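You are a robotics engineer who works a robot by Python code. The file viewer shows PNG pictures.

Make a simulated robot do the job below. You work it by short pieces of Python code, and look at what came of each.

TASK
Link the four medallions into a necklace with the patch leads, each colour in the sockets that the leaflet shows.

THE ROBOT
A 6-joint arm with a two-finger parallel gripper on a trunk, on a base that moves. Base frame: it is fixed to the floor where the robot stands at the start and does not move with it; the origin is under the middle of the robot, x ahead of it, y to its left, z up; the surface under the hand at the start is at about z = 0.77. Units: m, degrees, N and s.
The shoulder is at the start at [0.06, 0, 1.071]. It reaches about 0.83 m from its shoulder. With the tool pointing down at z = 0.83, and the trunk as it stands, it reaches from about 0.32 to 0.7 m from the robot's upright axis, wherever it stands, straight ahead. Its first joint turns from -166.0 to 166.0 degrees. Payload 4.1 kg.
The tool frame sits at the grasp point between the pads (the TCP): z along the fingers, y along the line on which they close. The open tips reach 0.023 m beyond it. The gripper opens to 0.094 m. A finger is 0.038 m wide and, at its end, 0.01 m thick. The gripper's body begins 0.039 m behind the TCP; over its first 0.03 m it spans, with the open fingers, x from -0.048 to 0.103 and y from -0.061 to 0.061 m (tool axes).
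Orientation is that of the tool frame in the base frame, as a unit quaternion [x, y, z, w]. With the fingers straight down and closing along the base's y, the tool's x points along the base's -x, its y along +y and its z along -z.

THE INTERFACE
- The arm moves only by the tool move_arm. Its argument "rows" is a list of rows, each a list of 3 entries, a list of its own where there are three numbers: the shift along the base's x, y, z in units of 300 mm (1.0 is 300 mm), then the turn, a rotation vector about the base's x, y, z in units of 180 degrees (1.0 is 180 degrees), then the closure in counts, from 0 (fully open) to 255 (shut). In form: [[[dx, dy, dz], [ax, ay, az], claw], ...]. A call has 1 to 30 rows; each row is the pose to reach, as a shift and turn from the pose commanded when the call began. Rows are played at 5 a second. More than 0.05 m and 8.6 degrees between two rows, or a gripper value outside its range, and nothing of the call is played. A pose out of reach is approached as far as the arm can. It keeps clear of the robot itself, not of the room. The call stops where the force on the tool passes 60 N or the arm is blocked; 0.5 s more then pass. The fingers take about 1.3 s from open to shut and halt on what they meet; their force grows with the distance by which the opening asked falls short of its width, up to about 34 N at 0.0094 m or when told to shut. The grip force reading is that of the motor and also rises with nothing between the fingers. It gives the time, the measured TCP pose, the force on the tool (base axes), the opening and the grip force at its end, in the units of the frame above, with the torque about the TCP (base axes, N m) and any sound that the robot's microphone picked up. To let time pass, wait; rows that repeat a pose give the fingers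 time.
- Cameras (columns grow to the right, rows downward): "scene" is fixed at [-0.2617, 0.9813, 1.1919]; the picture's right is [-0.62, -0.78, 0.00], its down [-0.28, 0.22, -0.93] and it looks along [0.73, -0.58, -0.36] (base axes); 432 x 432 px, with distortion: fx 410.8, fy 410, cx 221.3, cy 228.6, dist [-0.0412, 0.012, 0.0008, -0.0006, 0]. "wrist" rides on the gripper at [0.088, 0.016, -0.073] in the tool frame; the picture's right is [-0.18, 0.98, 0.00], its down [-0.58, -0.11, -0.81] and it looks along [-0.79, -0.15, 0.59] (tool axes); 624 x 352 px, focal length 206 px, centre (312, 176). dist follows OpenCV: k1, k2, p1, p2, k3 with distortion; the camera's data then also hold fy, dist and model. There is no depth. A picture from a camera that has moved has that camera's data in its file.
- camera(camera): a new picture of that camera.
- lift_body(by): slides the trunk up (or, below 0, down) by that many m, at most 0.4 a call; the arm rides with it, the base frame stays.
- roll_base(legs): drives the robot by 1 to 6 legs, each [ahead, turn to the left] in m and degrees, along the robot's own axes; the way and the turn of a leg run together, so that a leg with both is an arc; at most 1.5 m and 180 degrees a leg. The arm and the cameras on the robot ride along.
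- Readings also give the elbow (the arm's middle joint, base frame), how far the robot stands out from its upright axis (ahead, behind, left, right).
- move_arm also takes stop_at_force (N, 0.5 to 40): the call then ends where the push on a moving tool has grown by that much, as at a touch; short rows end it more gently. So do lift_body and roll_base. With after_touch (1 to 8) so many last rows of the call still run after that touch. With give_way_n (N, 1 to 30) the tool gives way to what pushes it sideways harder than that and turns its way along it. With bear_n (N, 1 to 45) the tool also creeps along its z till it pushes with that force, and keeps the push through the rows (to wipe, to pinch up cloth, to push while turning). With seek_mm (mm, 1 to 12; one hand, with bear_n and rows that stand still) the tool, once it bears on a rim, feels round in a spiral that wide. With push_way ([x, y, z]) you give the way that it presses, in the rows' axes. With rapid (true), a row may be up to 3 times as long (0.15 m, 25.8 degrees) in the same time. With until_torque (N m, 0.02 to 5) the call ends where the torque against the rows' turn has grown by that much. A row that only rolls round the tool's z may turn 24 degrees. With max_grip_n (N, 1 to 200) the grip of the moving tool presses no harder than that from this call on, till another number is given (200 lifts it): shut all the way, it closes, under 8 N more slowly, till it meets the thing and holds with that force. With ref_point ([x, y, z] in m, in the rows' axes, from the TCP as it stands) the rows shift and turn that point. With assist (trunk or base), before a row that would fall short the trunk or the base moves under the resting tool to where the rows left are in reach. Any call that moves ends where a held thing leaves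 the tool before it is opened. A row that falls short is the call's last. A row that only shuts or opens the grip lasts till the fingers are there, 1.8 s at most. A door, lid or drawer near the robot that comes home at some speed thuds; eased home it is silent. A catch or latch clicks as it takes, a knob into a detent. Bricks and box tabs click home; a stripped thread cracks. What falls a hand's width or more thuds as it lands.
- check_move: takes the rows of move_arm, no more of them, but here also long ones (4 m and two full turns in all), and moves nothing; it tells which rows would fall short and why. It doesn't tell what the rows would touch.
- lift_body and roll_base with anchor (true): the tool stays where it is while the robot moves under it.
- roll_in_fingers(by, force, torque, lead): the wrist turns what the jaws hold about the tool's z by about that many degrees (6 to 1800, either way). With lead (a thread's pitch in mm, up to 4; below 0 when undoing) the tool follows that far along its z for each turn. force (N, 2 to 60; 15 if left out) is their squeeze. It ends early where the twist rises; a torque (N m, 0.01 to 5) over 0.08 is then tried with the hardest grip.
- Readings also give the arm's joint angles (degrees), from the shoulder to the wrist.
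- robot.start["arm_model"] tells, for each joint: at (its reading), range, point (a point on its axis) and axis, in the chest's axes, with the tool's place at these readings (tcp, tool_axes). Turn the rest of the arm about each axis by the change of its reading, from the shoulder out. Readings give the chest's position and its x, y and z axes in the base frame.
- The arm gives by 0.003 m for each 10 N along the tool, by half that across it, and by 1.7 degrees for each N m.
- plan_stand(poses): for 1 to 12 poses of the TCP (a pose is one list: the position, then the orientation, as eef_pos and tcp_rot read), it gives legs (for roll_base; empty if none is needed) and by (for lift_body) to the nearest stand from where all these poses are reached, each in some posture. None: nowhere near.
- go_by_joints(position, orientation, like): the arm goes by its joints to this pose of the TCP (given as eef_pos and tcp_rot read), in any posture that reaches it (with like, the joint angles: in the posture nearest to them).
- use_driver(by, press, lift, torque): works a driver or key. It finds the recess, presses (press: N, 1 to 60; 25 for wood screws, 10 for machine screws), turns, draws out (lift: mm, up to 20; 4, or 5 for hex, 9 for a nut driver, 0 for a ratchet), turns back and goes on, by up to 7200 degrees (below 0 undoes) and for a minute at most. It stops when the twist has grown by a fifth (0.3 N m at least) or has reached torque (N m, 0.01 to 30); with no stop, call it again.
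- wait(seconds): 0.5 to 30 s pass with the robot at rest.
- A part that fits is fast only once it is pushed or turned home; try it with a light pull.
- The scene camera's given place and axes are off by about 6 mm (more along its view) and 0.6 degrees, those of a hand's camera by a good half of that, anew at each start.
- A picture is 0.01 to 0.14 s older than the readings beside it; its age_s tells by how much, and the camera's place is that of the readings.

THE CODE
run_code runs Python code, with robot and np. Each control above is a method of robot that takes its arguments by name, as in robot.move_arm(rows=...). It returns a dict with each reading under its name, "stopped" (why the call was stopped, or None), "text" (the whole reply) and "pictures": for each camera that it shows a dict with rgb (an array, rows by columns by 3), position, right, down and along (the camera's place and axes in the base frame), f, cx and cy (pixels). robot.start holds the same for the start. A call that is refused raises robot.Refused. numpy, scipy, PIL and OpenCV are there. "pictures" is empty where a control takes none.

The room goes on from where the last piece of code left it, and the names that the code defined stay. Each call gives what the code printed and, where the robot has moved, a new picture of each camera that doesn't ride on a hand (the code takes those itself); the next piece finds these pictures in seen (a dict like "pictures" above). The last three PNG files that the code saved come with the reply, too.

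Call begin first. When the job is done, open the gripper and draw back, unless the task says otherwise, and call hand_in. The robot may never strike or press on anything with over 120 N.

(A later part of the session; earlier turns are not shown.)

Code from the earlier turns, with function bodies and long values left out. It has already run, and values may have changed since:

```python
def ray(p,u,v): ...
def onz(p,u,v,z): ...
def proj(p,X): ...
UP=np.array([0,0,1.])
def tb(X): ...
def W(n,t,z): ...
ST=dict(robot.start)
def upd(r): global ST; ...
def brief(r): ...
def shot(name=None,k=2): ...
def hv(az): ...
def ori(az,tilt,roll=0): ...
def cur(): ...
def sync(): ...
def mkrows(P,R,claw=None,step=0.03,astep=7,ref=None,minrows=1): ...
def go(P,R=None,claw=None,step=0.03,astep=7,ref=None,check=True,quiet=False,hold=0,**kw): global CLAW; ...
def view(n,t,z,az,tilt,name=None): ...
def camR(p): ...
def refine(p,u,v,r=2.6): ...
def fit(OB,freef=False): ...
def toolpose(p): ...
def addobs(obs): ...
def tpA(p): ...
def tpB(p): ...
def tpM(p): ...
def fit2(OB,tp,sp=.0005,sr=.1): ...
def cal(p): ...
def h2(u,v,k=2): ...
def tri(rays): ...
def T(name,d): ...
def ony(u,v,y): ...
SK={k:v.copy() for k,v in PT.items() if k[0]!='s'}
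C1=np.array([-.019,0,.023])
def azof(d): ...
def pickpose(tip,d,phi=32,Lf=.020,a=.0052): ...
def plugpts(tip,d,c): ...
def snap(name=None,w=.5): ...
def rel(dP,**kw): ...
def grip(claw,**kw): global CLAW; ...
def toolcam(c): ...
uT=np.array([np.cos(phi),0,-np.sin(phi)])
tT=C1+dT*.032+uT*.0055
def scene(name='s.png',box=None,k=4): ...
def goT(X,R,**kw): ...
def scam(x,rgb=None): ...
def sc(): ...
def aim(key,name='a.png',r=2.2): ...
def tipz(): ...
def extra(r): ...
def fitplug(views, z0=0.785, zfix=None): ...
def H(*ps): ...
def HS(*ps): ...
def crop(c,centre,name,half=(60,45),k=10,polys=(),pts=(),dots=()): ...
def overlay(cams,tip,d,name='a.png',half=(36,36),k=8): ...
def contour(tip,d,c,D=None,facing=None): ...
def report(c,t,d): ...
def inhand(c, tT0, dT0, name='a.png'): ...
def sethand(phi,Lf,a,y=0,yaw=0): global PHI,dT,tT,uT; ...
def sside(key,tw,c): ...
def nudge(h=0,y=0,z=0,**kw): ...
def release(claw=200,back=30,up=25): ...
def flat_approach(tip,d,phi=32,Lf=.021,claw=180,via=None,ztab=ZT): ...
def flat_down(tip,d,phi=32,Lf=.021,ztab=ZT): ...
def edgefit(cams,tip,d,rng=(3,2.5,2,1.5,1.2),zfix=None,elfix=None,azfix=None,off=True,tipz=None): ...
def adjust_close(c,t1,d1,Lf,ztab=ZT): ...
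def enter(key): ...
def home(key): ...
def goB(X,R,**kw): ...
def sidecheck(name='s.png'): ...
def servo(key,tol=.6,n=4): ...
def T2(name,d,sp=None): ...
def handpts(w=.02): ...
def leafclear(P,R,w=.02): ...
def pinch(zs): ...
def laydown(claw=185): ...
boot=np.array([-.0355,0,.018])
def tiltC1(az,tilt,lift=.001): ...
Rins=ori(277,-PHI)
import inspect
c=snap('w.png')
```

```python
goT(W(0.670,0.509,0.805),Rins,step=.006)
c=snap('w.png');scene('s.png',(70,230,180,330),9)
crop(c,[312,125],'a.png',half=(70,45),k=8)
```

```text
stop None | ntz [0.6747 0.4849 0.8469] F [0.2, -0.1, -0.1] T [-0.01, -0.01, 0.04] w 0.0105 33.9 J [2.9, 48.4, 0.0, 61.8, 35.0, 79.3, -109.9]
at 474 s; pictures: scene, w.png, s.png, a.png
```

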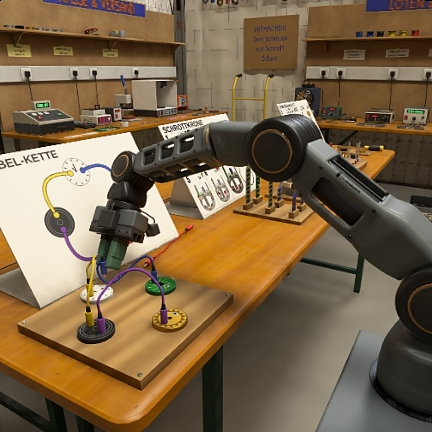

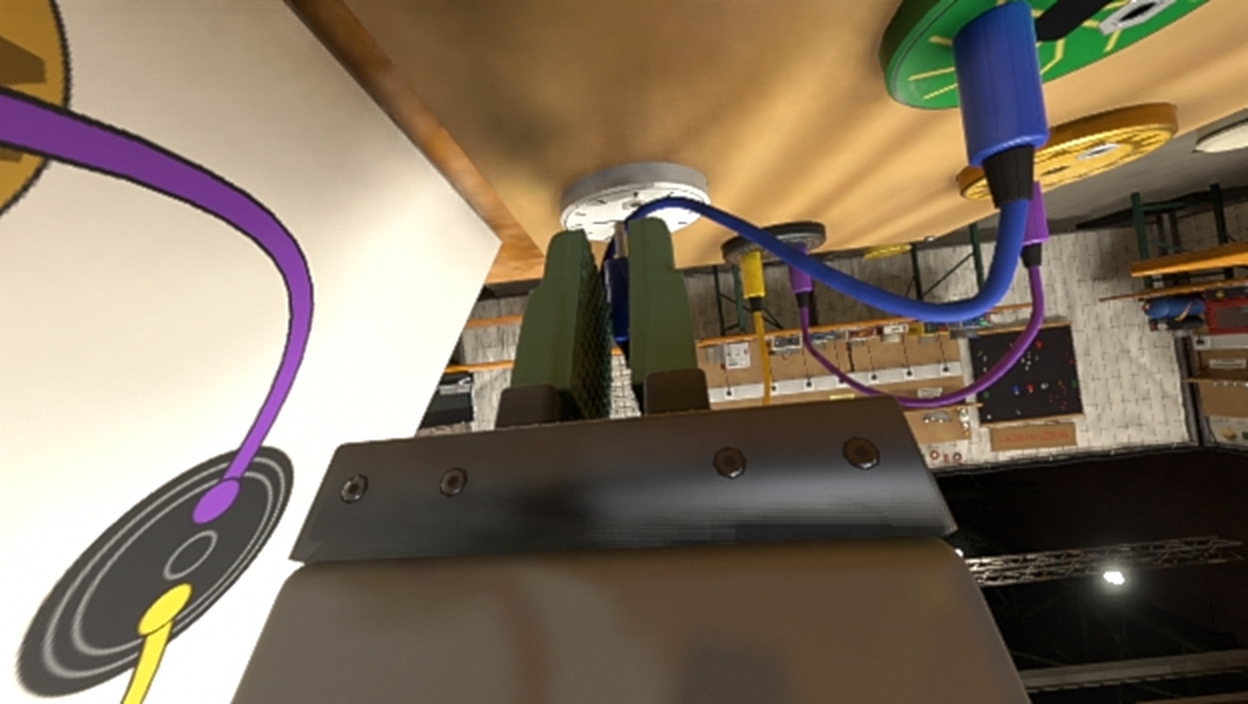

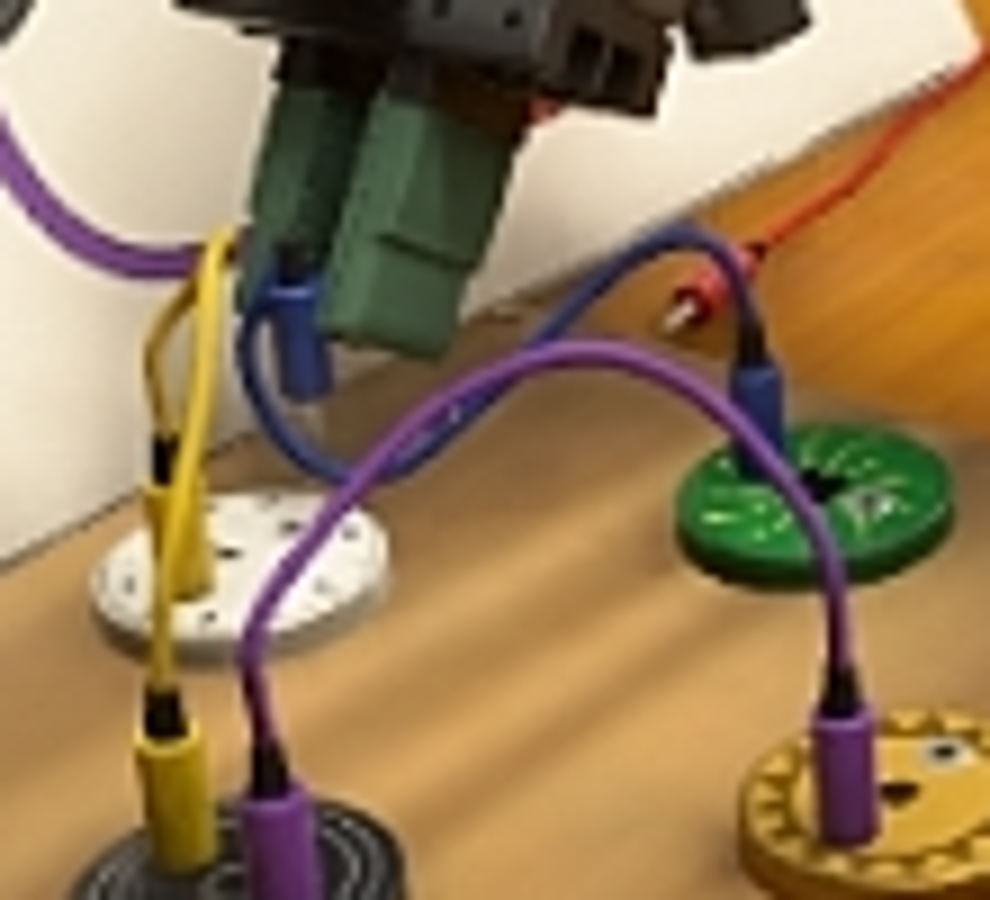

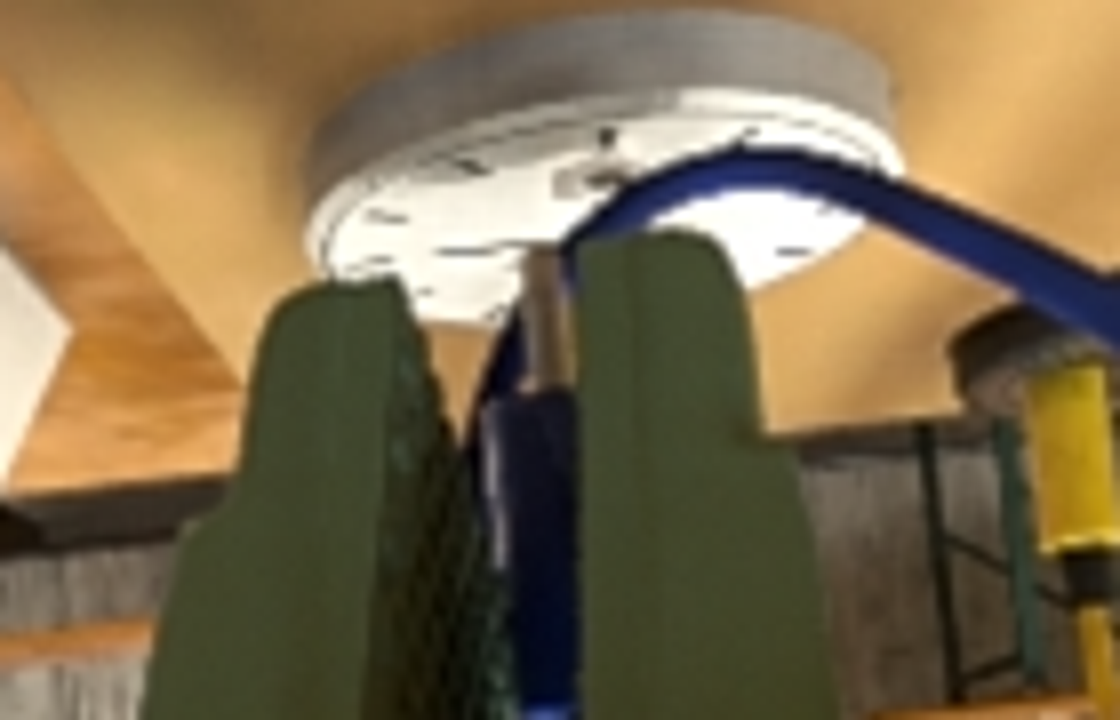

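```python
goT(SK['WR']+UP*.008,Rins,step=.005,hold=2)
c=snap('w.png');s2=scene('s.png',(70,230,180,330),9)
c,X,tw=aim('WR','a.png')
```

```text
stop None | ntz [0.6688 0.5015 0.8436] F [0.4, -0.2, -0.1] T [-0.02, -0.03, 0.01] w 0.0105 33.9 J [1.2, 47.0, 0.0, 64.9, 35.6, 77.1, -109.5]
hole px pred [309.6  95.1] seen [308.7  95.8] | seen-model: h -0.9 y -0.8 | tip-model: h -0.6 y -1.3 z 9.7 axis [-0.003 -0.001 -1.   ]
at 476 s; pictures: scene, w.png, s.png, a.png
```

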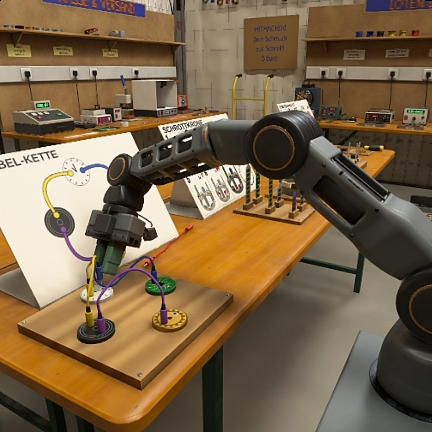

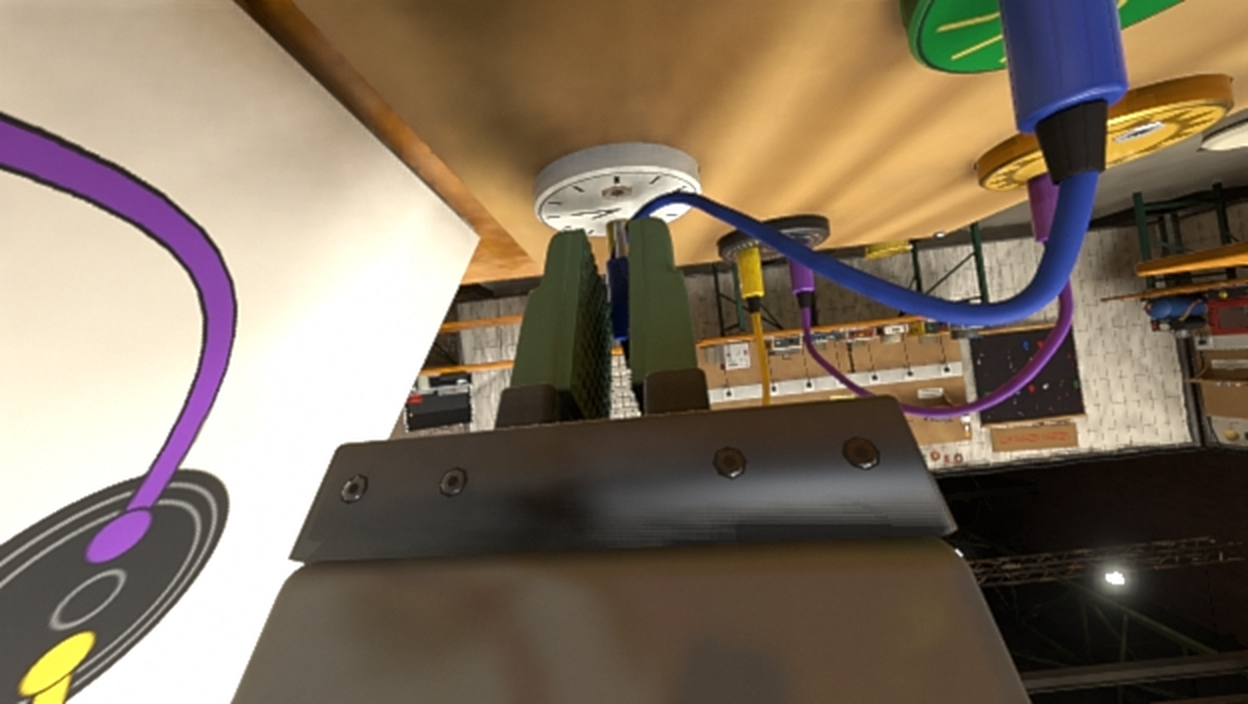

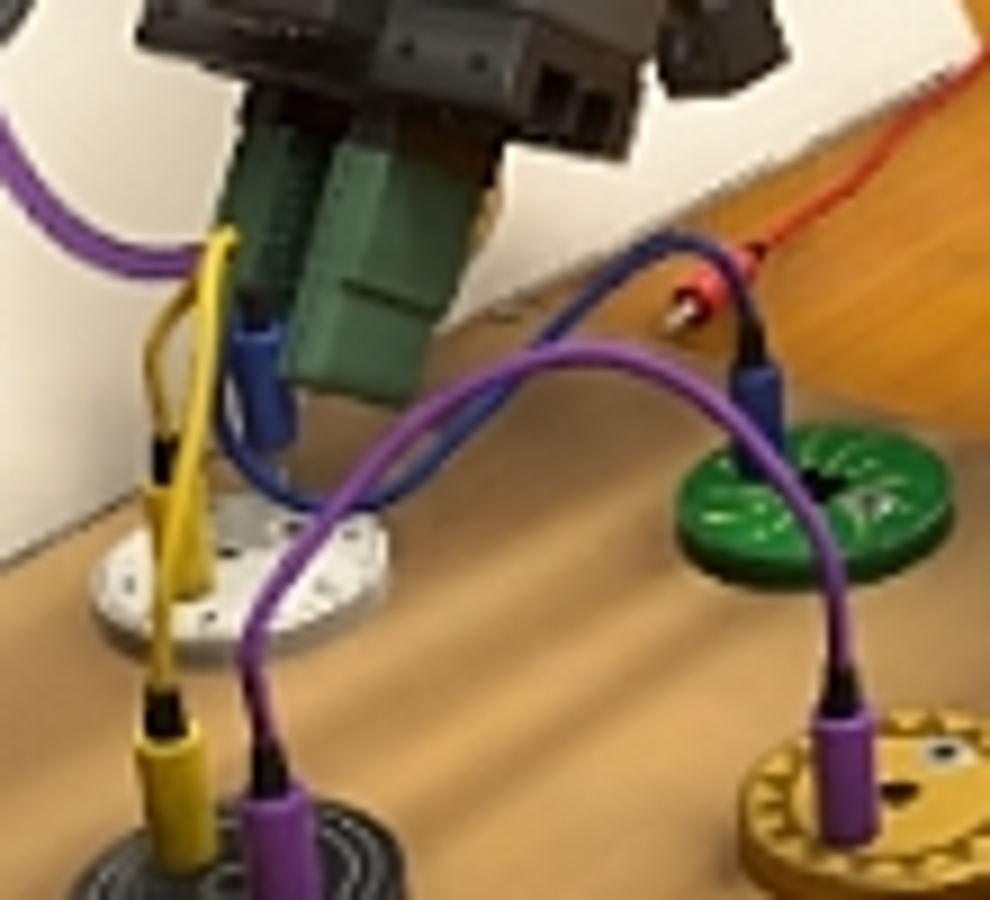

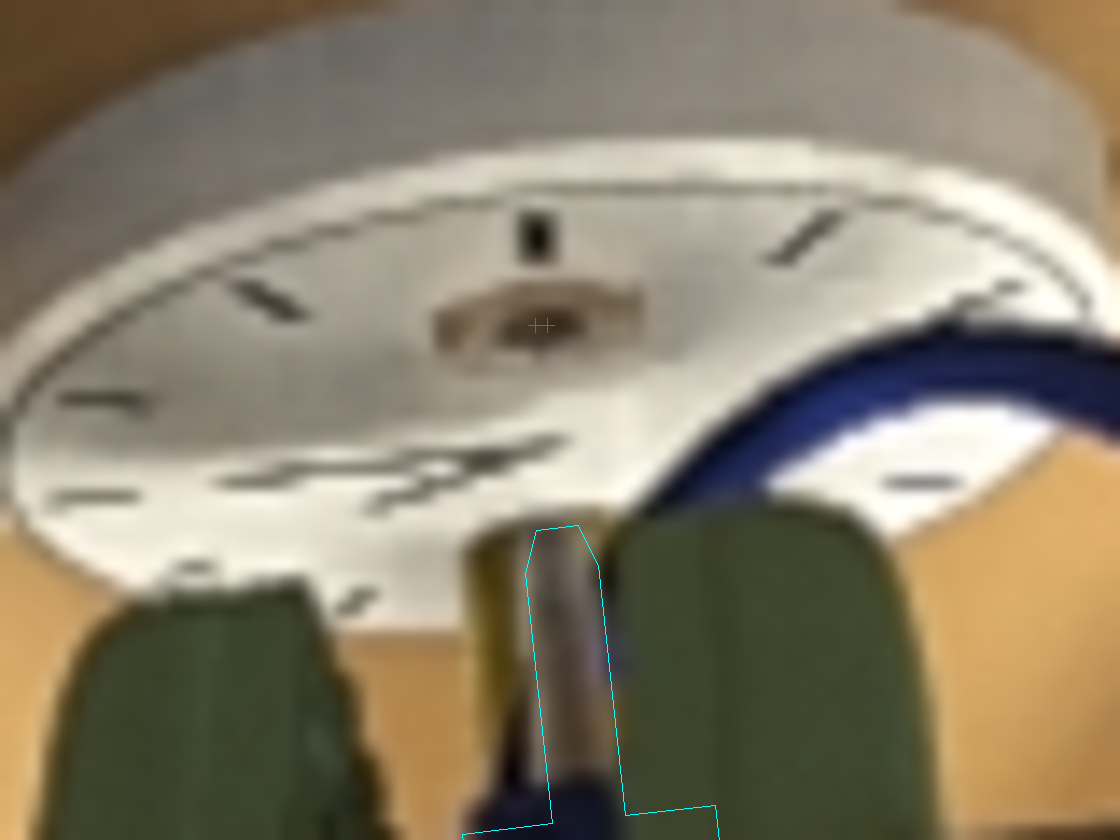

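```python
nudge(0,0,-5,step=.002,hold=2)
servo('WR')
z=enter('WR');print(z)
c=snap('w.png');s2=scene('s.png',(70,230,180,330),9)
```

```text
stop None | ntz [0.6689 0.5007 0.8392] F [0.2, 0.2, 1.0] T [0.02, -0.01, -0.02] w 0.0105 34.4 J [1.3, 47.4, 0.0, 64.9, 35.6, 76.8, -109.9]
hole px pred [310.2 103.3] seen [309.8 103.3] | seen-model: h 0.1 y -0.3 | tip-model: h 0.5 y -1.0 z 4.7 axis [-0.003 -0.001 -1.   ]
  err h -0.5 y 0.8
hole px pred [307.2 104.7] seen [307.7 105. ] | seen-model: h -0.6 y 0.3 | tip-model: h -0.7 y 0.9 z 3.6 axis [-0.004 -0.001 -1.   ]
  err h 0.7 y -0.6
stop stopped in row 12: the force on the tool changed by as much as was asked; the commanded pose now lies on the row's line, as far along as the tool got | ntz [0.6673 0.5012 0.8307] F [0.2, -0.1, -0.9] T [-0.07, -0.05, 0.04] w 0.0105 34.3 J [1.2, 47.6, 0.0, 65.9, 35.7, 75.8, -110.6]
   > stopped in row 12: the force on the tool changed by as much as was asked; the commanded pose now lies on the row's line, as far along as the tool got
tip z -0.003991304018792219
hole px pred [309.8 115.4] seen [309.4 117.6] | seen-model: h -4.3 y -1.0 | tip-model: h -0.2 y 0.0 z -3.6 axis [-0.003 -0.002 -1.   ]
stop None | ntz [0.6673 0.5012 0.8309] F [0.2, -0.2, -1.1] T [-0.07, -0.01, -0.03] w 0.0105 33.9 J [1.2, 47.6, 0.0, 65.9, 35.7, 75.8, -110.6]
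-0.0035589032600328308
at 482 s; pictures: scene, a.png, w.png, s.png
```

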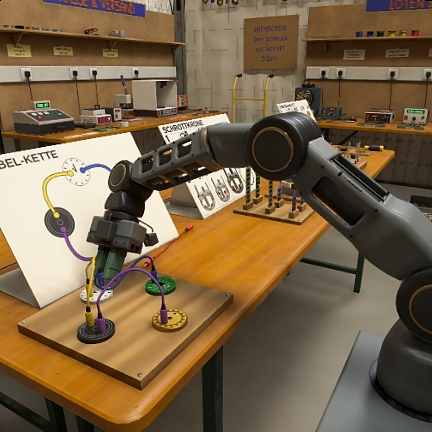

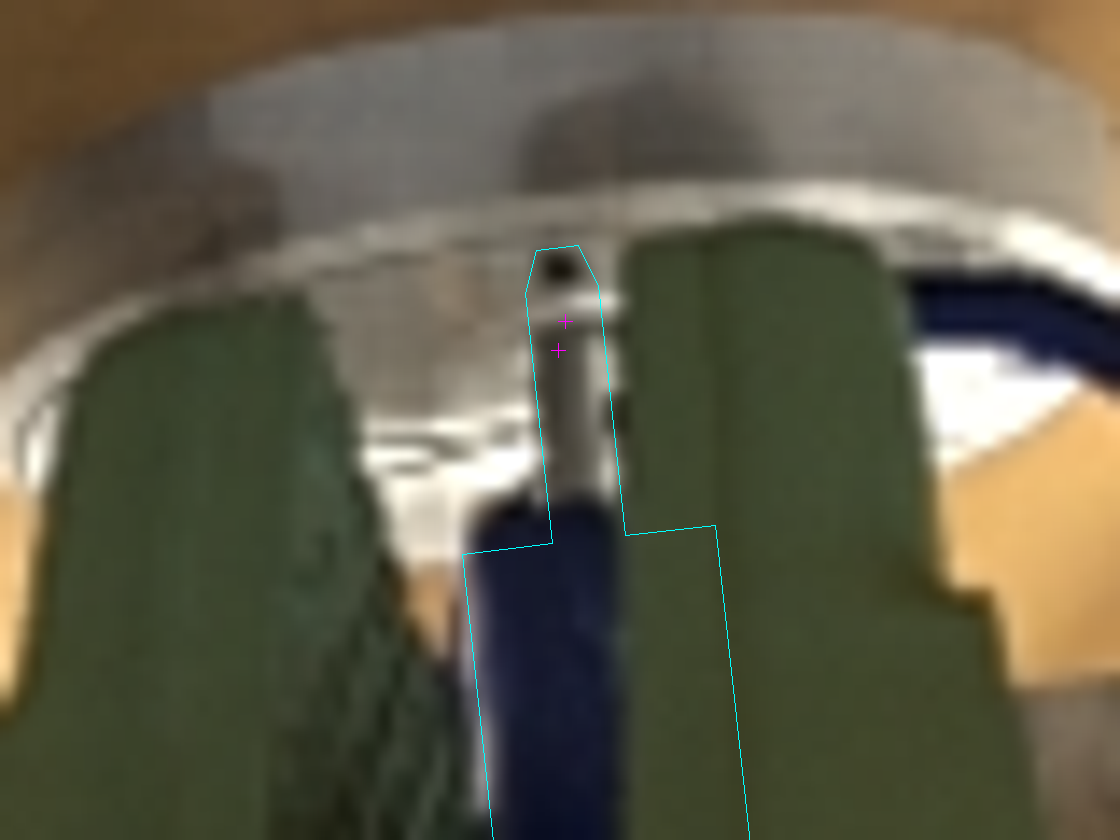

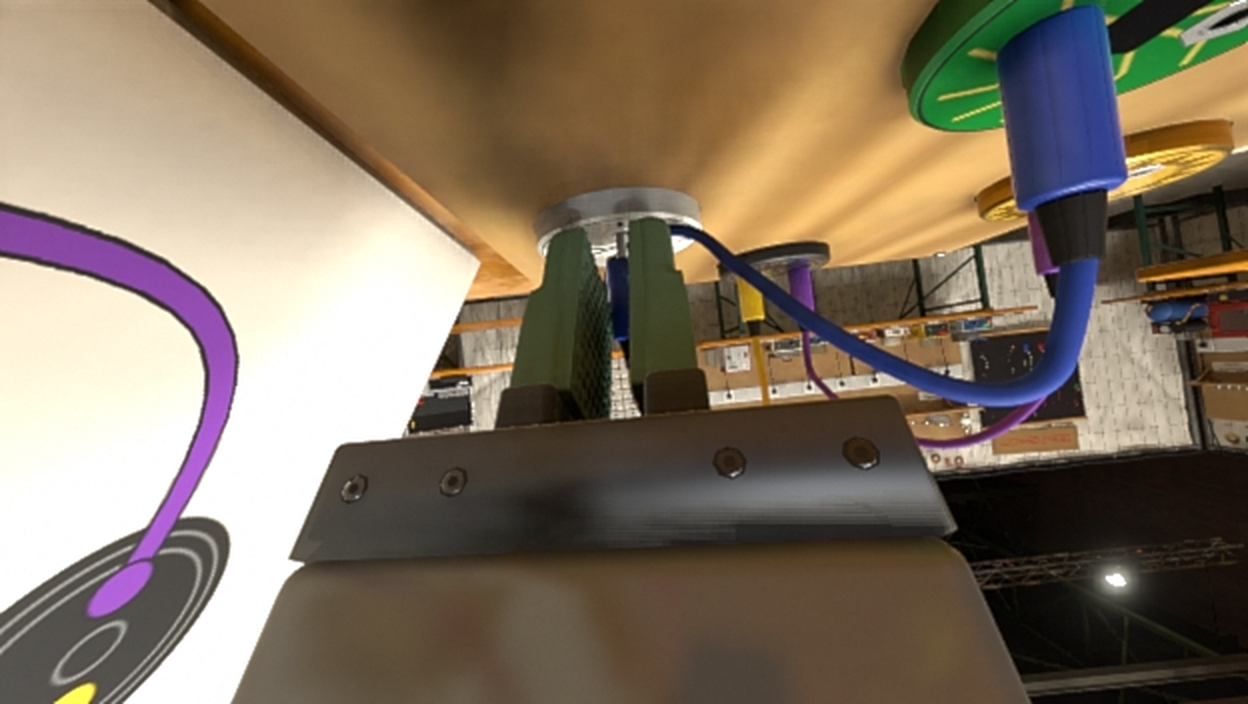

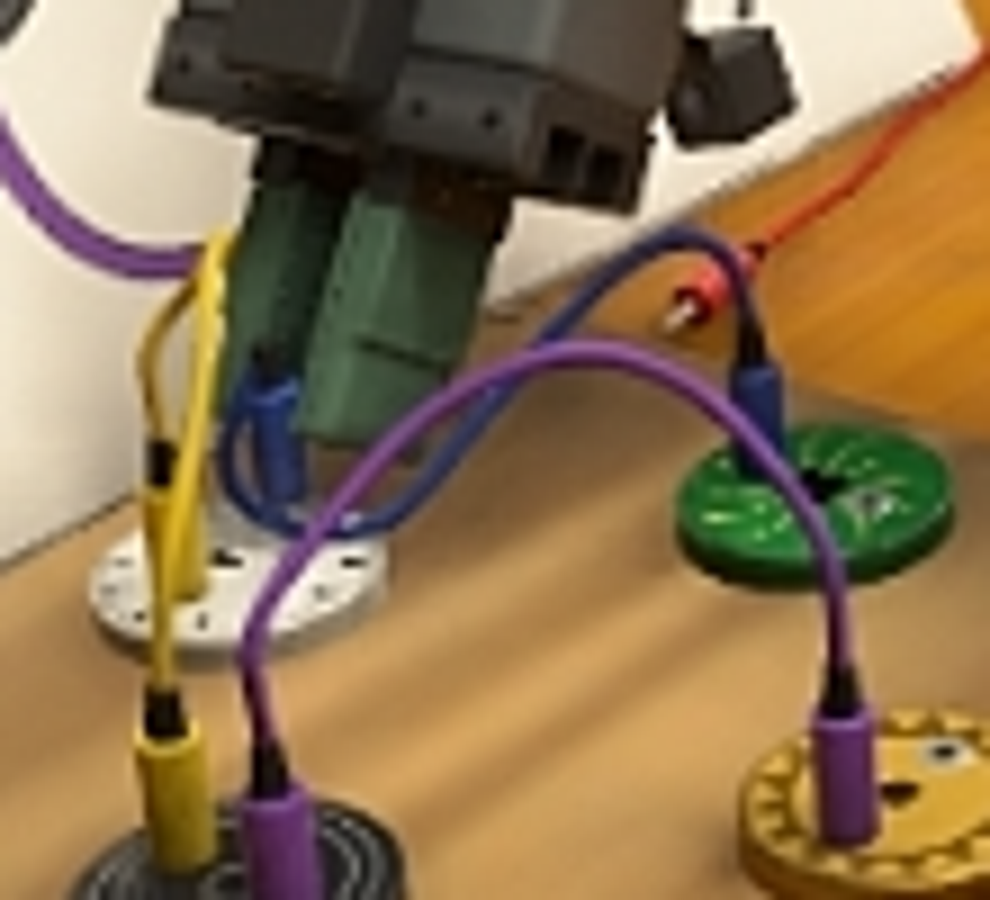

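```python
home('WR')
c=snap('w.png');s2=scene('s.png',(70,230,180,330),9)
```

```text
stop None | ntz [0.6664 0.501  0.8206] F [-1.7, 0.6, 10.2] T [0.21, 0.13, 0.01] w 0.0105 33.4 J [1.5, 48.3, 0.0, 66.8, 36.7, 74.6, -112.2]
   > heard: snap
tip z -0.013717084688215198
hole px pred [310.8 130.2] seen [310.9 130.6] | seen-model: h -1.2 y -0.1 | tip-model: h 0.2 y 0.5 z -13.3 axis [ 0.004  0.014 -1.   ]
stop None | ntz [0.6664 0.501  0.8206] F [-2.3, 0.0, 9.1] T [0.2, 0.17, 0.05] w 0.0105 34.3 J [1.5, 48.3, 0.0, 66.8, 36.7, 74.6, -112.2]
   > mean force: [-1.07, -0.85, 9.9]
at 487 s; pictures: scene, b.png, w.png, s.png
```

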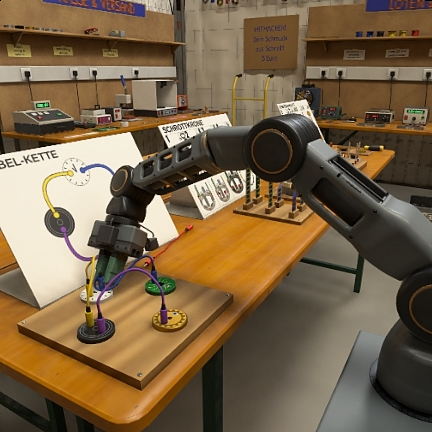

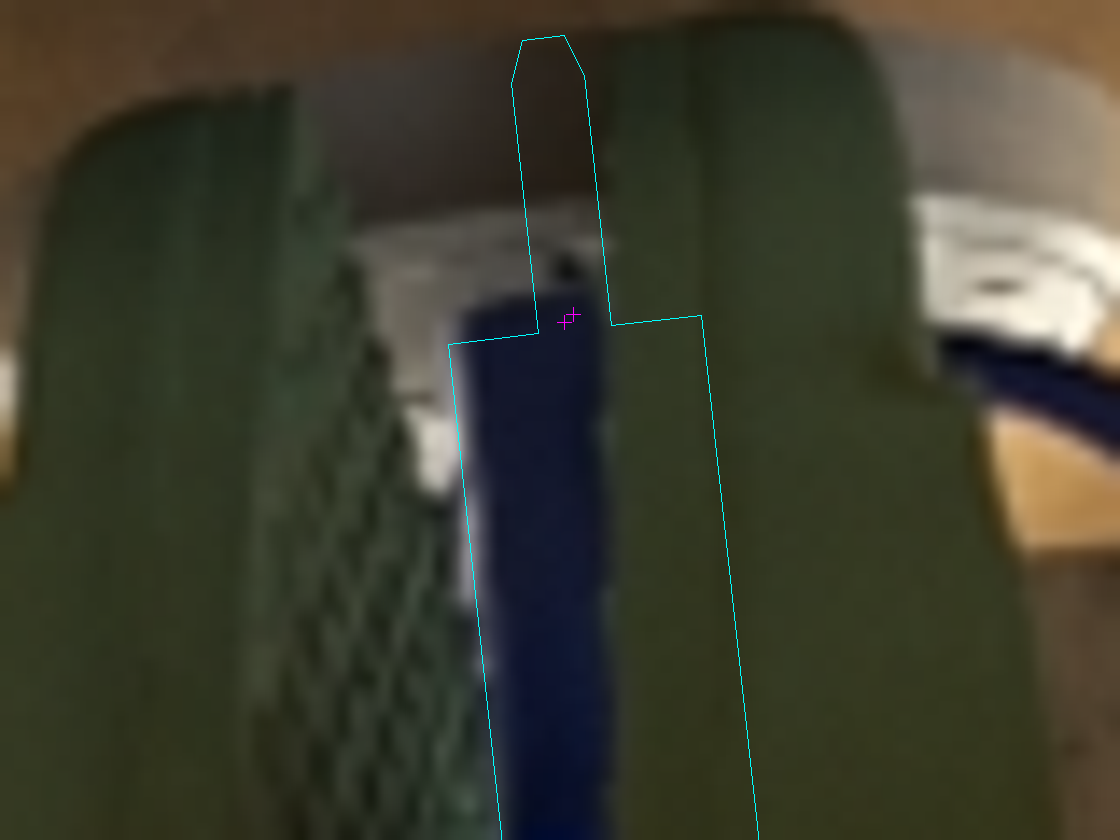

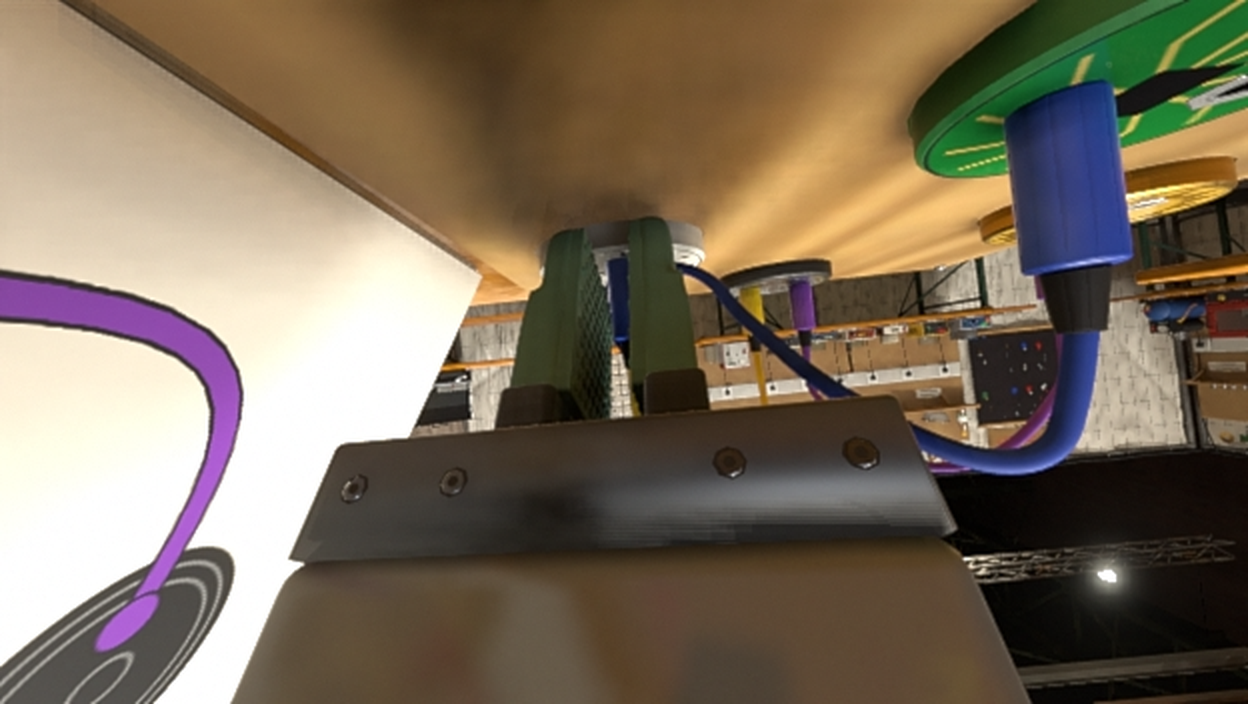

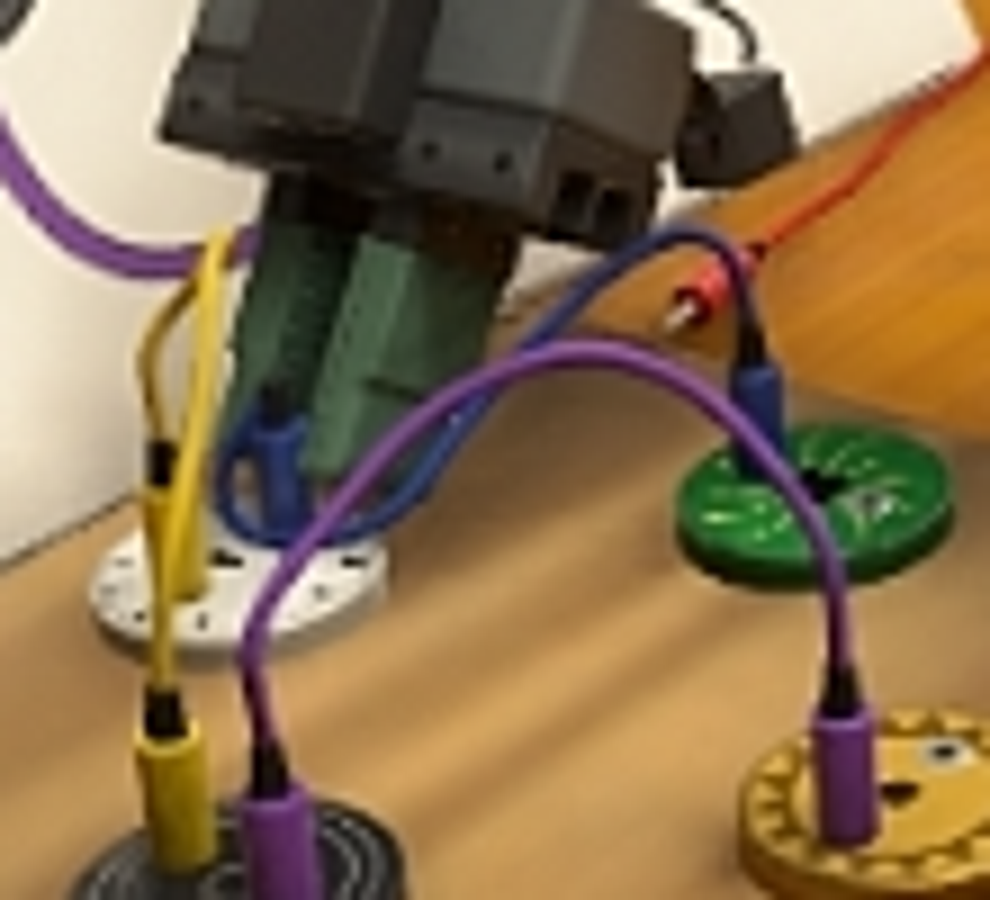

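```python
release(claw=205,back=25,up=30)
c=snap('w.png');s2=scene('s.png',(70,230,180,330),9)
```

```text
[-2.09, -2.57, 4.19] -0.013710938320641186
stop None | ntz [0.6668 0.5013 0.8208] F [0.5, 0.0, -0.4] T [0.01, -0.02, 0.02] w 0.0188 0.0 J [1.4, 48.2, 0.0, 66.7, 36.3, 74.8, -111.9]
stop None | ntz [0.6689 0.4913 0.8288] F [-1.1, -0.5, 0.5] T [0.01, 0.02, 0.03] w 0.0188 0.0 J [2.3, 48.2, 0.0, 65.6, 35.9, 76.2, -111.9]
stop None | ntz [0.67   0.4757 0.8506] F [0.6, 0.1, 0.2] T [-0.03, 0.0, 0.0] w 0.0188 0.1 J [3.9, 47.2, 0.0, 63.4, 35.2, 79.6, -111.2]
at 493 s; pictures: scene, w.png, s.png
```

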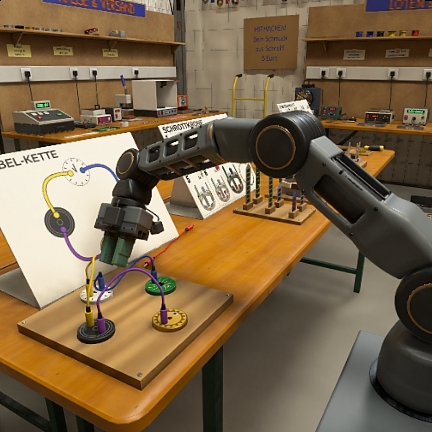

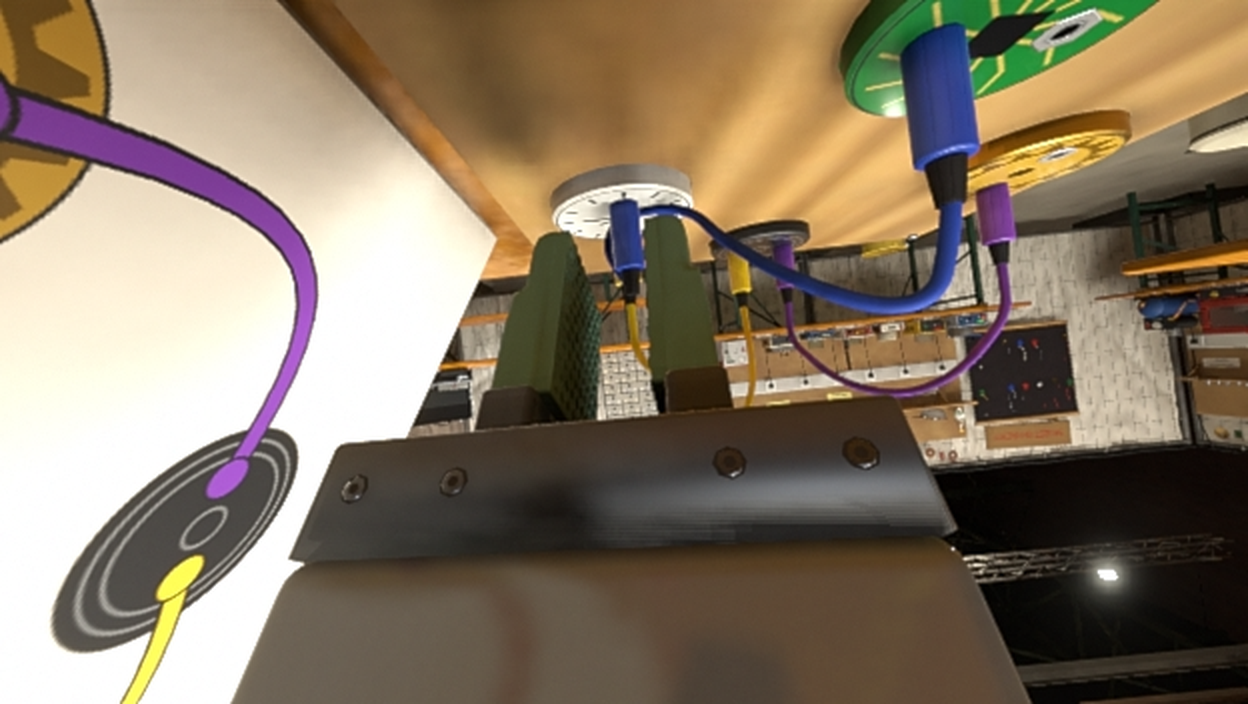

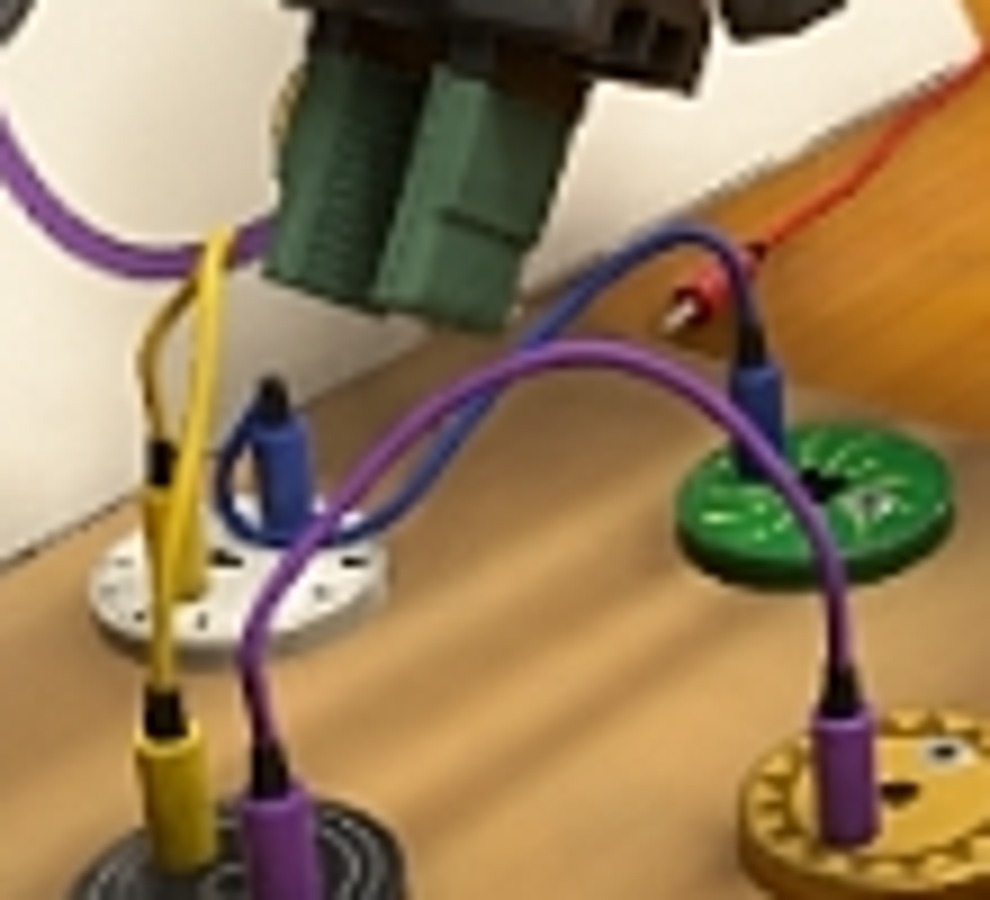

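```python
go(W(0.655,0.44,0.93),step=.02)
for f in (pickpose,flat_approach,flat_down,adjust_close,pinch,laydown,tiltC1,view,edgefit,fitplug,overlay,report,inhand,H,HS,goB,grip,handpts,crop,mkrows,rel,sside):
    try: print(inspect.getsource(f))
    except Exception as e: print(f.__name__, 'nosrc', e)
print(C1,boot)
```

```text
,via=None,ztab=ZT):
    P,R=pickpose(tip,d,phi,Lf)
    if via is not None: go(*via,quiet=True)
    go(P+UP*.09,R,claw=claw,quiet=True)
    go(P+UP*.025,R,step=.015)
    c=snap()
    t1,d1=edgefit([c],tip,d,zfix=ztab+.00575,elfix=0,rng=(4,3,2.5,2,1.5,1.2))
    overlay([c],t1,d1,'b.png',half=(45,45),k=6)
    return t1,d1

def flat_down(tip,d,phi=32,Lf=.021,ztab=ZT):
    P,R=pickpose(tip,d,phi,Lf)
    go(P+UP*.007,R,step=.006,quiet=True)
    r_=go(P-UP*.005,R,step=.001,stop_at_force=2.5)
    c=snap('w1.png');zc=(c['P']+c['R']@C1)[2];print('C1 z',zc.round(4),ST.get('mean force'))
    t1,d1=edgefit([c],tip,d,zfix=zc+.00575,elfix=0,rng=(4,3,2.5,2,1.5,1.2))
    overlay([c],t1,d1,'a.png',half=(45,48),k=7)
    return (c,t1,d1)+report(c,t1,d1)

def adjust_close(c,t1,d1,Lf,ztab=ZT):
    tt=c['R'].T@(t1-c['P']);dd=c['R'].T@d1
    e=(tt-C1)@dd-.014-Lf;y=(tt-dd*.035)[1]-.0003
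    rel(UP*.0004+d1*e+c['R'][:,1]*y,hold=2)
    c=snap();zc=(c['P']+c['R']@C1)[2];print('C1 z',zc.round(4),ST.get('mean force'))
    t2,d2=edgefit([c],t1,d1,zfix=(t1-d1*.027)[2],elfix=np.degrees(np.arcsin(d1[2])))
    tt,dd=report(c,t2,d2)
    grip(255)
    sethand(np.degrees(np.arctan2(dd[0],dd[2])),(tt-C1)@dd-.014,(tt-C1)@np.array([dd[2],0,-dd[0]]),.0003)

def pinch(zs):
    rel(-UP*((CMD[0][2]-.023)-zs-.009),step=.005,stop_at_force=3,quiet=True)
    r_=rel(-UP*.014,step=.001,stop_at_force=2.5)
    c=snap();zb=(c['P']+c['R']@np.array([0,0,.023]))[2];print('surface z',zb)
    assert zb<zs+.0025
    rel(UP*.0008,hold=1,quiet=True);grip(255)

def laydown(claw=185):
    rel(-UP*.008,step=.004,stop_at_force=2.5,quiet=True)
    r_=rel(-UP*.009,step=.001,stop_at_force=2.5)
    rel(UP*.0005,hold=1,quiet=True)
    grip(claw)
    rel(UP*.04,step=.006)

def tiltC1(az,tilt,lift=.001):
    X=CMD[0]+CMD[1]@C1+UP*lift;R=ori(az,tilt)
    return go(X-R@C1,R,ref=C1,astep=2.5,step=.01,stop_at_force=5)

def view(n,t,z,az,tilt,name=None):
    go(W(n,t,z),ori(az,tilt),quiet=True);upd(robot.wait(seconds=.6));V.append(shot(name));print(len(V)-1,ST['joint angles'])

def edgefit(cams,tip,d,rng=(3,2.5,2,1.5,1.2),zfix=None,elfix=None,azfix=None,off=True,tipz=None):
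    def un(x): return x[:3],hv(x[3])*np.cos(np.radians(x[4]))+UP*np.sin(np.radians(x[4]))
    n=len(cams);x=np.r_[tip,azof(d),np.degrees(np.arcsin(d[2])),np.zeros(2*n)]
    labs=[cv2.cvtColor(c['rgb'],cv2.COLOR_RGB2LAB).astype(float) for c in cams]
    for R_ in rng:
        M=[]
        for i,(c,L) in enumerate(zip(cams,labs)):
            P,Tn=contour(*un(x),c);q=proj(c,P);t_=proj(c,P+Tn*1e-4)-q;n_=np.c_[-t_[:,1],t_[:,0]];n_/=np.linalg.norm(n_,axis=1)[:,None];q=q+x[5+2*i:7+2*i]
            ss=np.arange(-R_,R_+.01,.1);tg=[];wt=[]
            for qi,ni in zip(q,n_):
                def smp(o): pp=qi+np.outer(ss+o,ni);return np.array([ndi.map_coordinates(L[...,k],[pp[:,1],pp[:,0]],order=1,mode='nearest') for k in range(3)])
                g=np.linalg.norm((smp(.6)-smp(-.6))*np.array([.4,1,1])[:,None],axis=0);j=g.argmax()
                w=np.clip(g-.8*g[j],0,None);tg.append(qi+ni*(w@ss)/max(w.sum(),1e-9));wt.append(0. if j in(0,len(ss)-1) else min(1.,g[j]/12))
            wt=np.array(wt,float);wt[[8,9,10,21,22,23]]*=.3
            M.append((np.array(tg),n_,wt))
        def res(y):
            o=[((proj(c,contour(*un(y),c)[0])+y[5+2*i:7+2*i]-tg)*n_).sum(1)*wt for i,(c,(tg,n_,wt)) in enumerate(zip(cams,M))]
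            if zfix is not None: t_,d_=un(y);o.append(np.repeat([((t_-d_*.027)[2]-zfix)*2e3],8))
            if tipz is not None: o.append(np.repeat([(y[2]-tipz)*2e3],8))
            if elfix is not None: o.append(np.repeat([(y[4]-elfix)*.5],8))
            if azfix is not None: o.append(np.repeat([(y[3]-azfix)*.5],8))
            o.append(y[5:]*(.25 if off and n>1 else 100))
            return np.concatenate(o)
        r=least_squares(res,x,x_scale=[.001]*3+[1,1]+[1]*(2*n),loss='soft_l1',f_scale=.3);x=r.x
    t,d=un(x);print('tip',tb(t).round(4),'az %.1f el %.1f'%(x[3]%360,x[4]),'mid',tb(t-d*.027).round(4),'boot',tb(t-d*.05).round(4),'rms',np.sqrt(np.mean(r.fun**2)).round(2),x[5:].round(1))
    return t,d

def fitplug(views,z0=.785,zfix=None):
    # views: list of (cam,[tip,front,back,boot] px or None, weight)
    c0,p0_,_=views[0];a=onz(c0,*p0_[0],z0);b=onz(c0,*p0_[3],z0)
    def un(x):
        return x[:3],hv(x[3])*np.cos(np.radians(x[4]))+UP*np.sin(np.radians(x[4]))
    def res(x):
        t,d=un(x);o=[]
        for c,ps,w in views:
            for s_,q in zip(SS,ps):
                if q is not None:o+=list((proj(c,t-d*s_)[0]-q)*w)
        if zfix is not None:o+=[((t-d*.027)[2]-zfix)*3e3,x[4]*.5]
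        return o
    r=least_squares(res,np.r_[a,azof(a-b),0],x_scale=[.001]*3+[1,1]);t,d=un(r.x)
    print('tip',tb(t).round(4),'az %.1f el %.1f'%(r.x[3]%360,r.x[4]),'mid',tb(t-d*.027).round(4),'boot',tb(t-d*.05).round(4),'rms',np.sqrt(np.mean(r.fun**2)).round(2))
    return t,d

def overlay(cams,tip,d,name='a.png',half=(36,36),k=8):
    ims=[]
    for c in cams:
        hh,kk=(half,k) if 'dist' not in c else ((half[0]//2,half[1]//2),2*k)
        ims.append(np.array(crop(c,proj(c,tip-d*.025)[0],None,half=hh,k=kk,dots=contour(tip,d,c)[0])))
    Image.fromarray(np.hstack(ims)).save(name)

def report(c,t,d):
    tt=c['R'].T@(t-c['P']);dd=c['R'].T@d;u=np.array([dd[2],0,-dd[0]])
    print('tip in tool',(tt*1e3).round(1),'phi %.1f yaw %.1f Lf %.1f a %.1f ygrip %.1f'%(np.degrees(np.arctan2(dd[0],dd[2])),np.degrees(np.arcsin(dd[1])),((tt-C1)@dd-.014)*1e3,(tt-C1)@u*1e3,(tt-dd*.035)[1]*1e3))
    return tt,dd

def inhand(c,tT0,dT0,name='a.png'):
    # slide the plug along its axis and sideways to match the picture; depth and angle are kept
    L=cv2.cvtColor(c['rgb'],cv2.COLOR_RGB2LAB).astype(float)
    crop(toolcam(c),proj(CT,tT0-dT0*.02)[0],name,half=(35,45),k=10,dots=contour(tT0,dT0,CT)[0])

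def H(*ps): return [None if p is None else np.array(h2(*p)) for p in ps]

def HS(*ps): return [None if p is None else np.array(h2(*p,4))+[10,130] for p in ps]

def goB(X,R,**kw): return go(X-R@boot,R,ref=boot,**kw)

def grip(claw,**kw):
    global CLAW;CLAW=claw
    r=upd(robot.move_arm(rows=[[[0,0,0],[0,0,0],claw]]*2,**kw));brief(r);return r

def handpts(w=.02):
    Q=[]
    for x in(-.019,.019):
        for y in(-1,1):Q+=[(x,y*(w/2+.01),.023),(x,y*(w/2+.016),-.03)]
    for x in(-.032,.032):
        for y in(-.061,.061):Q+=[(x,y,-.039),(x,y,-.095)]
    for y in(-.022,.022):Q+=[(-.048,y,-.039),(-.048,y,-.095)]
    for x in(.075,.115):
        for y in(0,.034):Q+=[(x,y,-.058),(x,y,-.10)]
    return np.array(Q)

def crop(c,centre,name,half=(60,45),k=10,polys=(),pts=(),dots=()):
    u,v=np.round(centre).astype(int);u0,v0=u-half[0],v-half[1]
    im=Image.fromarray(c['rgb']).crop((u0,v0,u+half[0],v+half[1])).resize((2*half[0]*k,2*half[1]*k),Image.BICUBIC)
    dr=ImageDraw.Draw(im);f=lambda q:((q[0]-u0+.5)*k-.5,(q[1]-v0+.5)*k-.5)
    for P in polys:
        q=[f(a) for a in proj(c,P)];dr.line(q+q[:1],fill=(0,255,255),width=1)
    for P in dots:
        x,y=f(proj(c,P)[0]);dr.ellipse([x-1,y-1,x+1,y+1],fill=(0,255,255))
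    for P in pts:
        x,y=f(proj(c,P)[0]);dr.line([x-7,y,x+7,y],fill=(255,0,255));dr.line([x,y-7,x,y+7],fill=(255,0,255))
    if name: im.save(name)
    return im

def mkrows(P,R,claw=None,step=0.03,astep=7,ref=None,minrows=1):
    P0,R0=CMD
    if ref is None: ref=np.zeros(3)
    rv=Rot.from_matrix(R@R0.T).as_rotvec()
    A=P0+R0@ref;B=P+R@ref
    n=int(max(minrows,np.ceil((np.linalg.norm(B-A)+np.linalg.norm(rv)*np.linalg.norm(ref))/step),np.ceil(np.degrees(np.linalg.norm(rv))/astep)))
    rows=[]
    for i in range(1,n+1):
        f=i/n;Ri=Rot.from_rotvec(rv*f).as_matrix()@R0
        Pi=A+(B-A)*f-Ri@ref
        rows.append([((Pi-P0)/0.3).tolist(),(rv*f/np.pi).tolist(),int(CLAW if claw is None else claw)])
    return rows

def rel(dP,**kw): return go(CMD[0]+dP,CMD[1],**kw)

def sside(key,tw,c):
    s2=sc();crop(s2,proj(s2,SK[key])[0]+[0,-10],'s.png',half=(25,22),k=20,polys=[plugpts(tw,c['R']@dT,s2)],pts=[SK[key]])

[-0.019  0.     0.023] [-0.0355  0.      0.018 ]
at 494 s; pictures: scene
```

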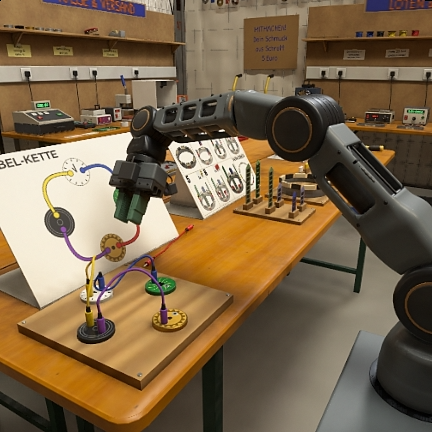

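```python
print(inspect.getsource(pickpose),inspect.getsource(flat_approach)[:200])
# turn in the open, away from the leaflet
go(W(0.58,0.36,0.95),ori(270,-10),quiet=True)
go(W(0.56,0.30,0.95),ori(180,0),quiet=True)
P,R=W(0.60,0.25,0.92),ori(180,0);print(leafclear(P,R))
view(0.60,0.25,0.92,180,0,'w.png')
scene('s.png',(130,190,250,300),8)
```

```text
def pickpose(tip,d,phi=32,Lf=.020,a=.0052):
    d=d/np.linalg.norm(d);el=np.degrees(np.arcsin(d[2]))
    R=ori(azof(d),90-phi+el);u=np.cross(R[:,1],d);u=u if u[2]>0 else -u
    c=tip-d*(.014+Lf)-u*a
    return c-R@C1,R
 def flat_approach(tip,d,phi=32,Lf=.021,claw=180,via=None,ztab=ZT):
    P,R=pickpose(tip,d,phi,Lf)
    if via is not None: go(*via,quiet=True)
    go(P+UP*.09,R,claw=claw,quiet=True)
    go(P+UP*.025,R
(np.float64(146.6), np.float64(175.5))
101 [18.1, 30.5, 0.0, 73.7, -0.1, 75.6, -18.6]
at 500 s; pictures: scene, w.png, s.png
```

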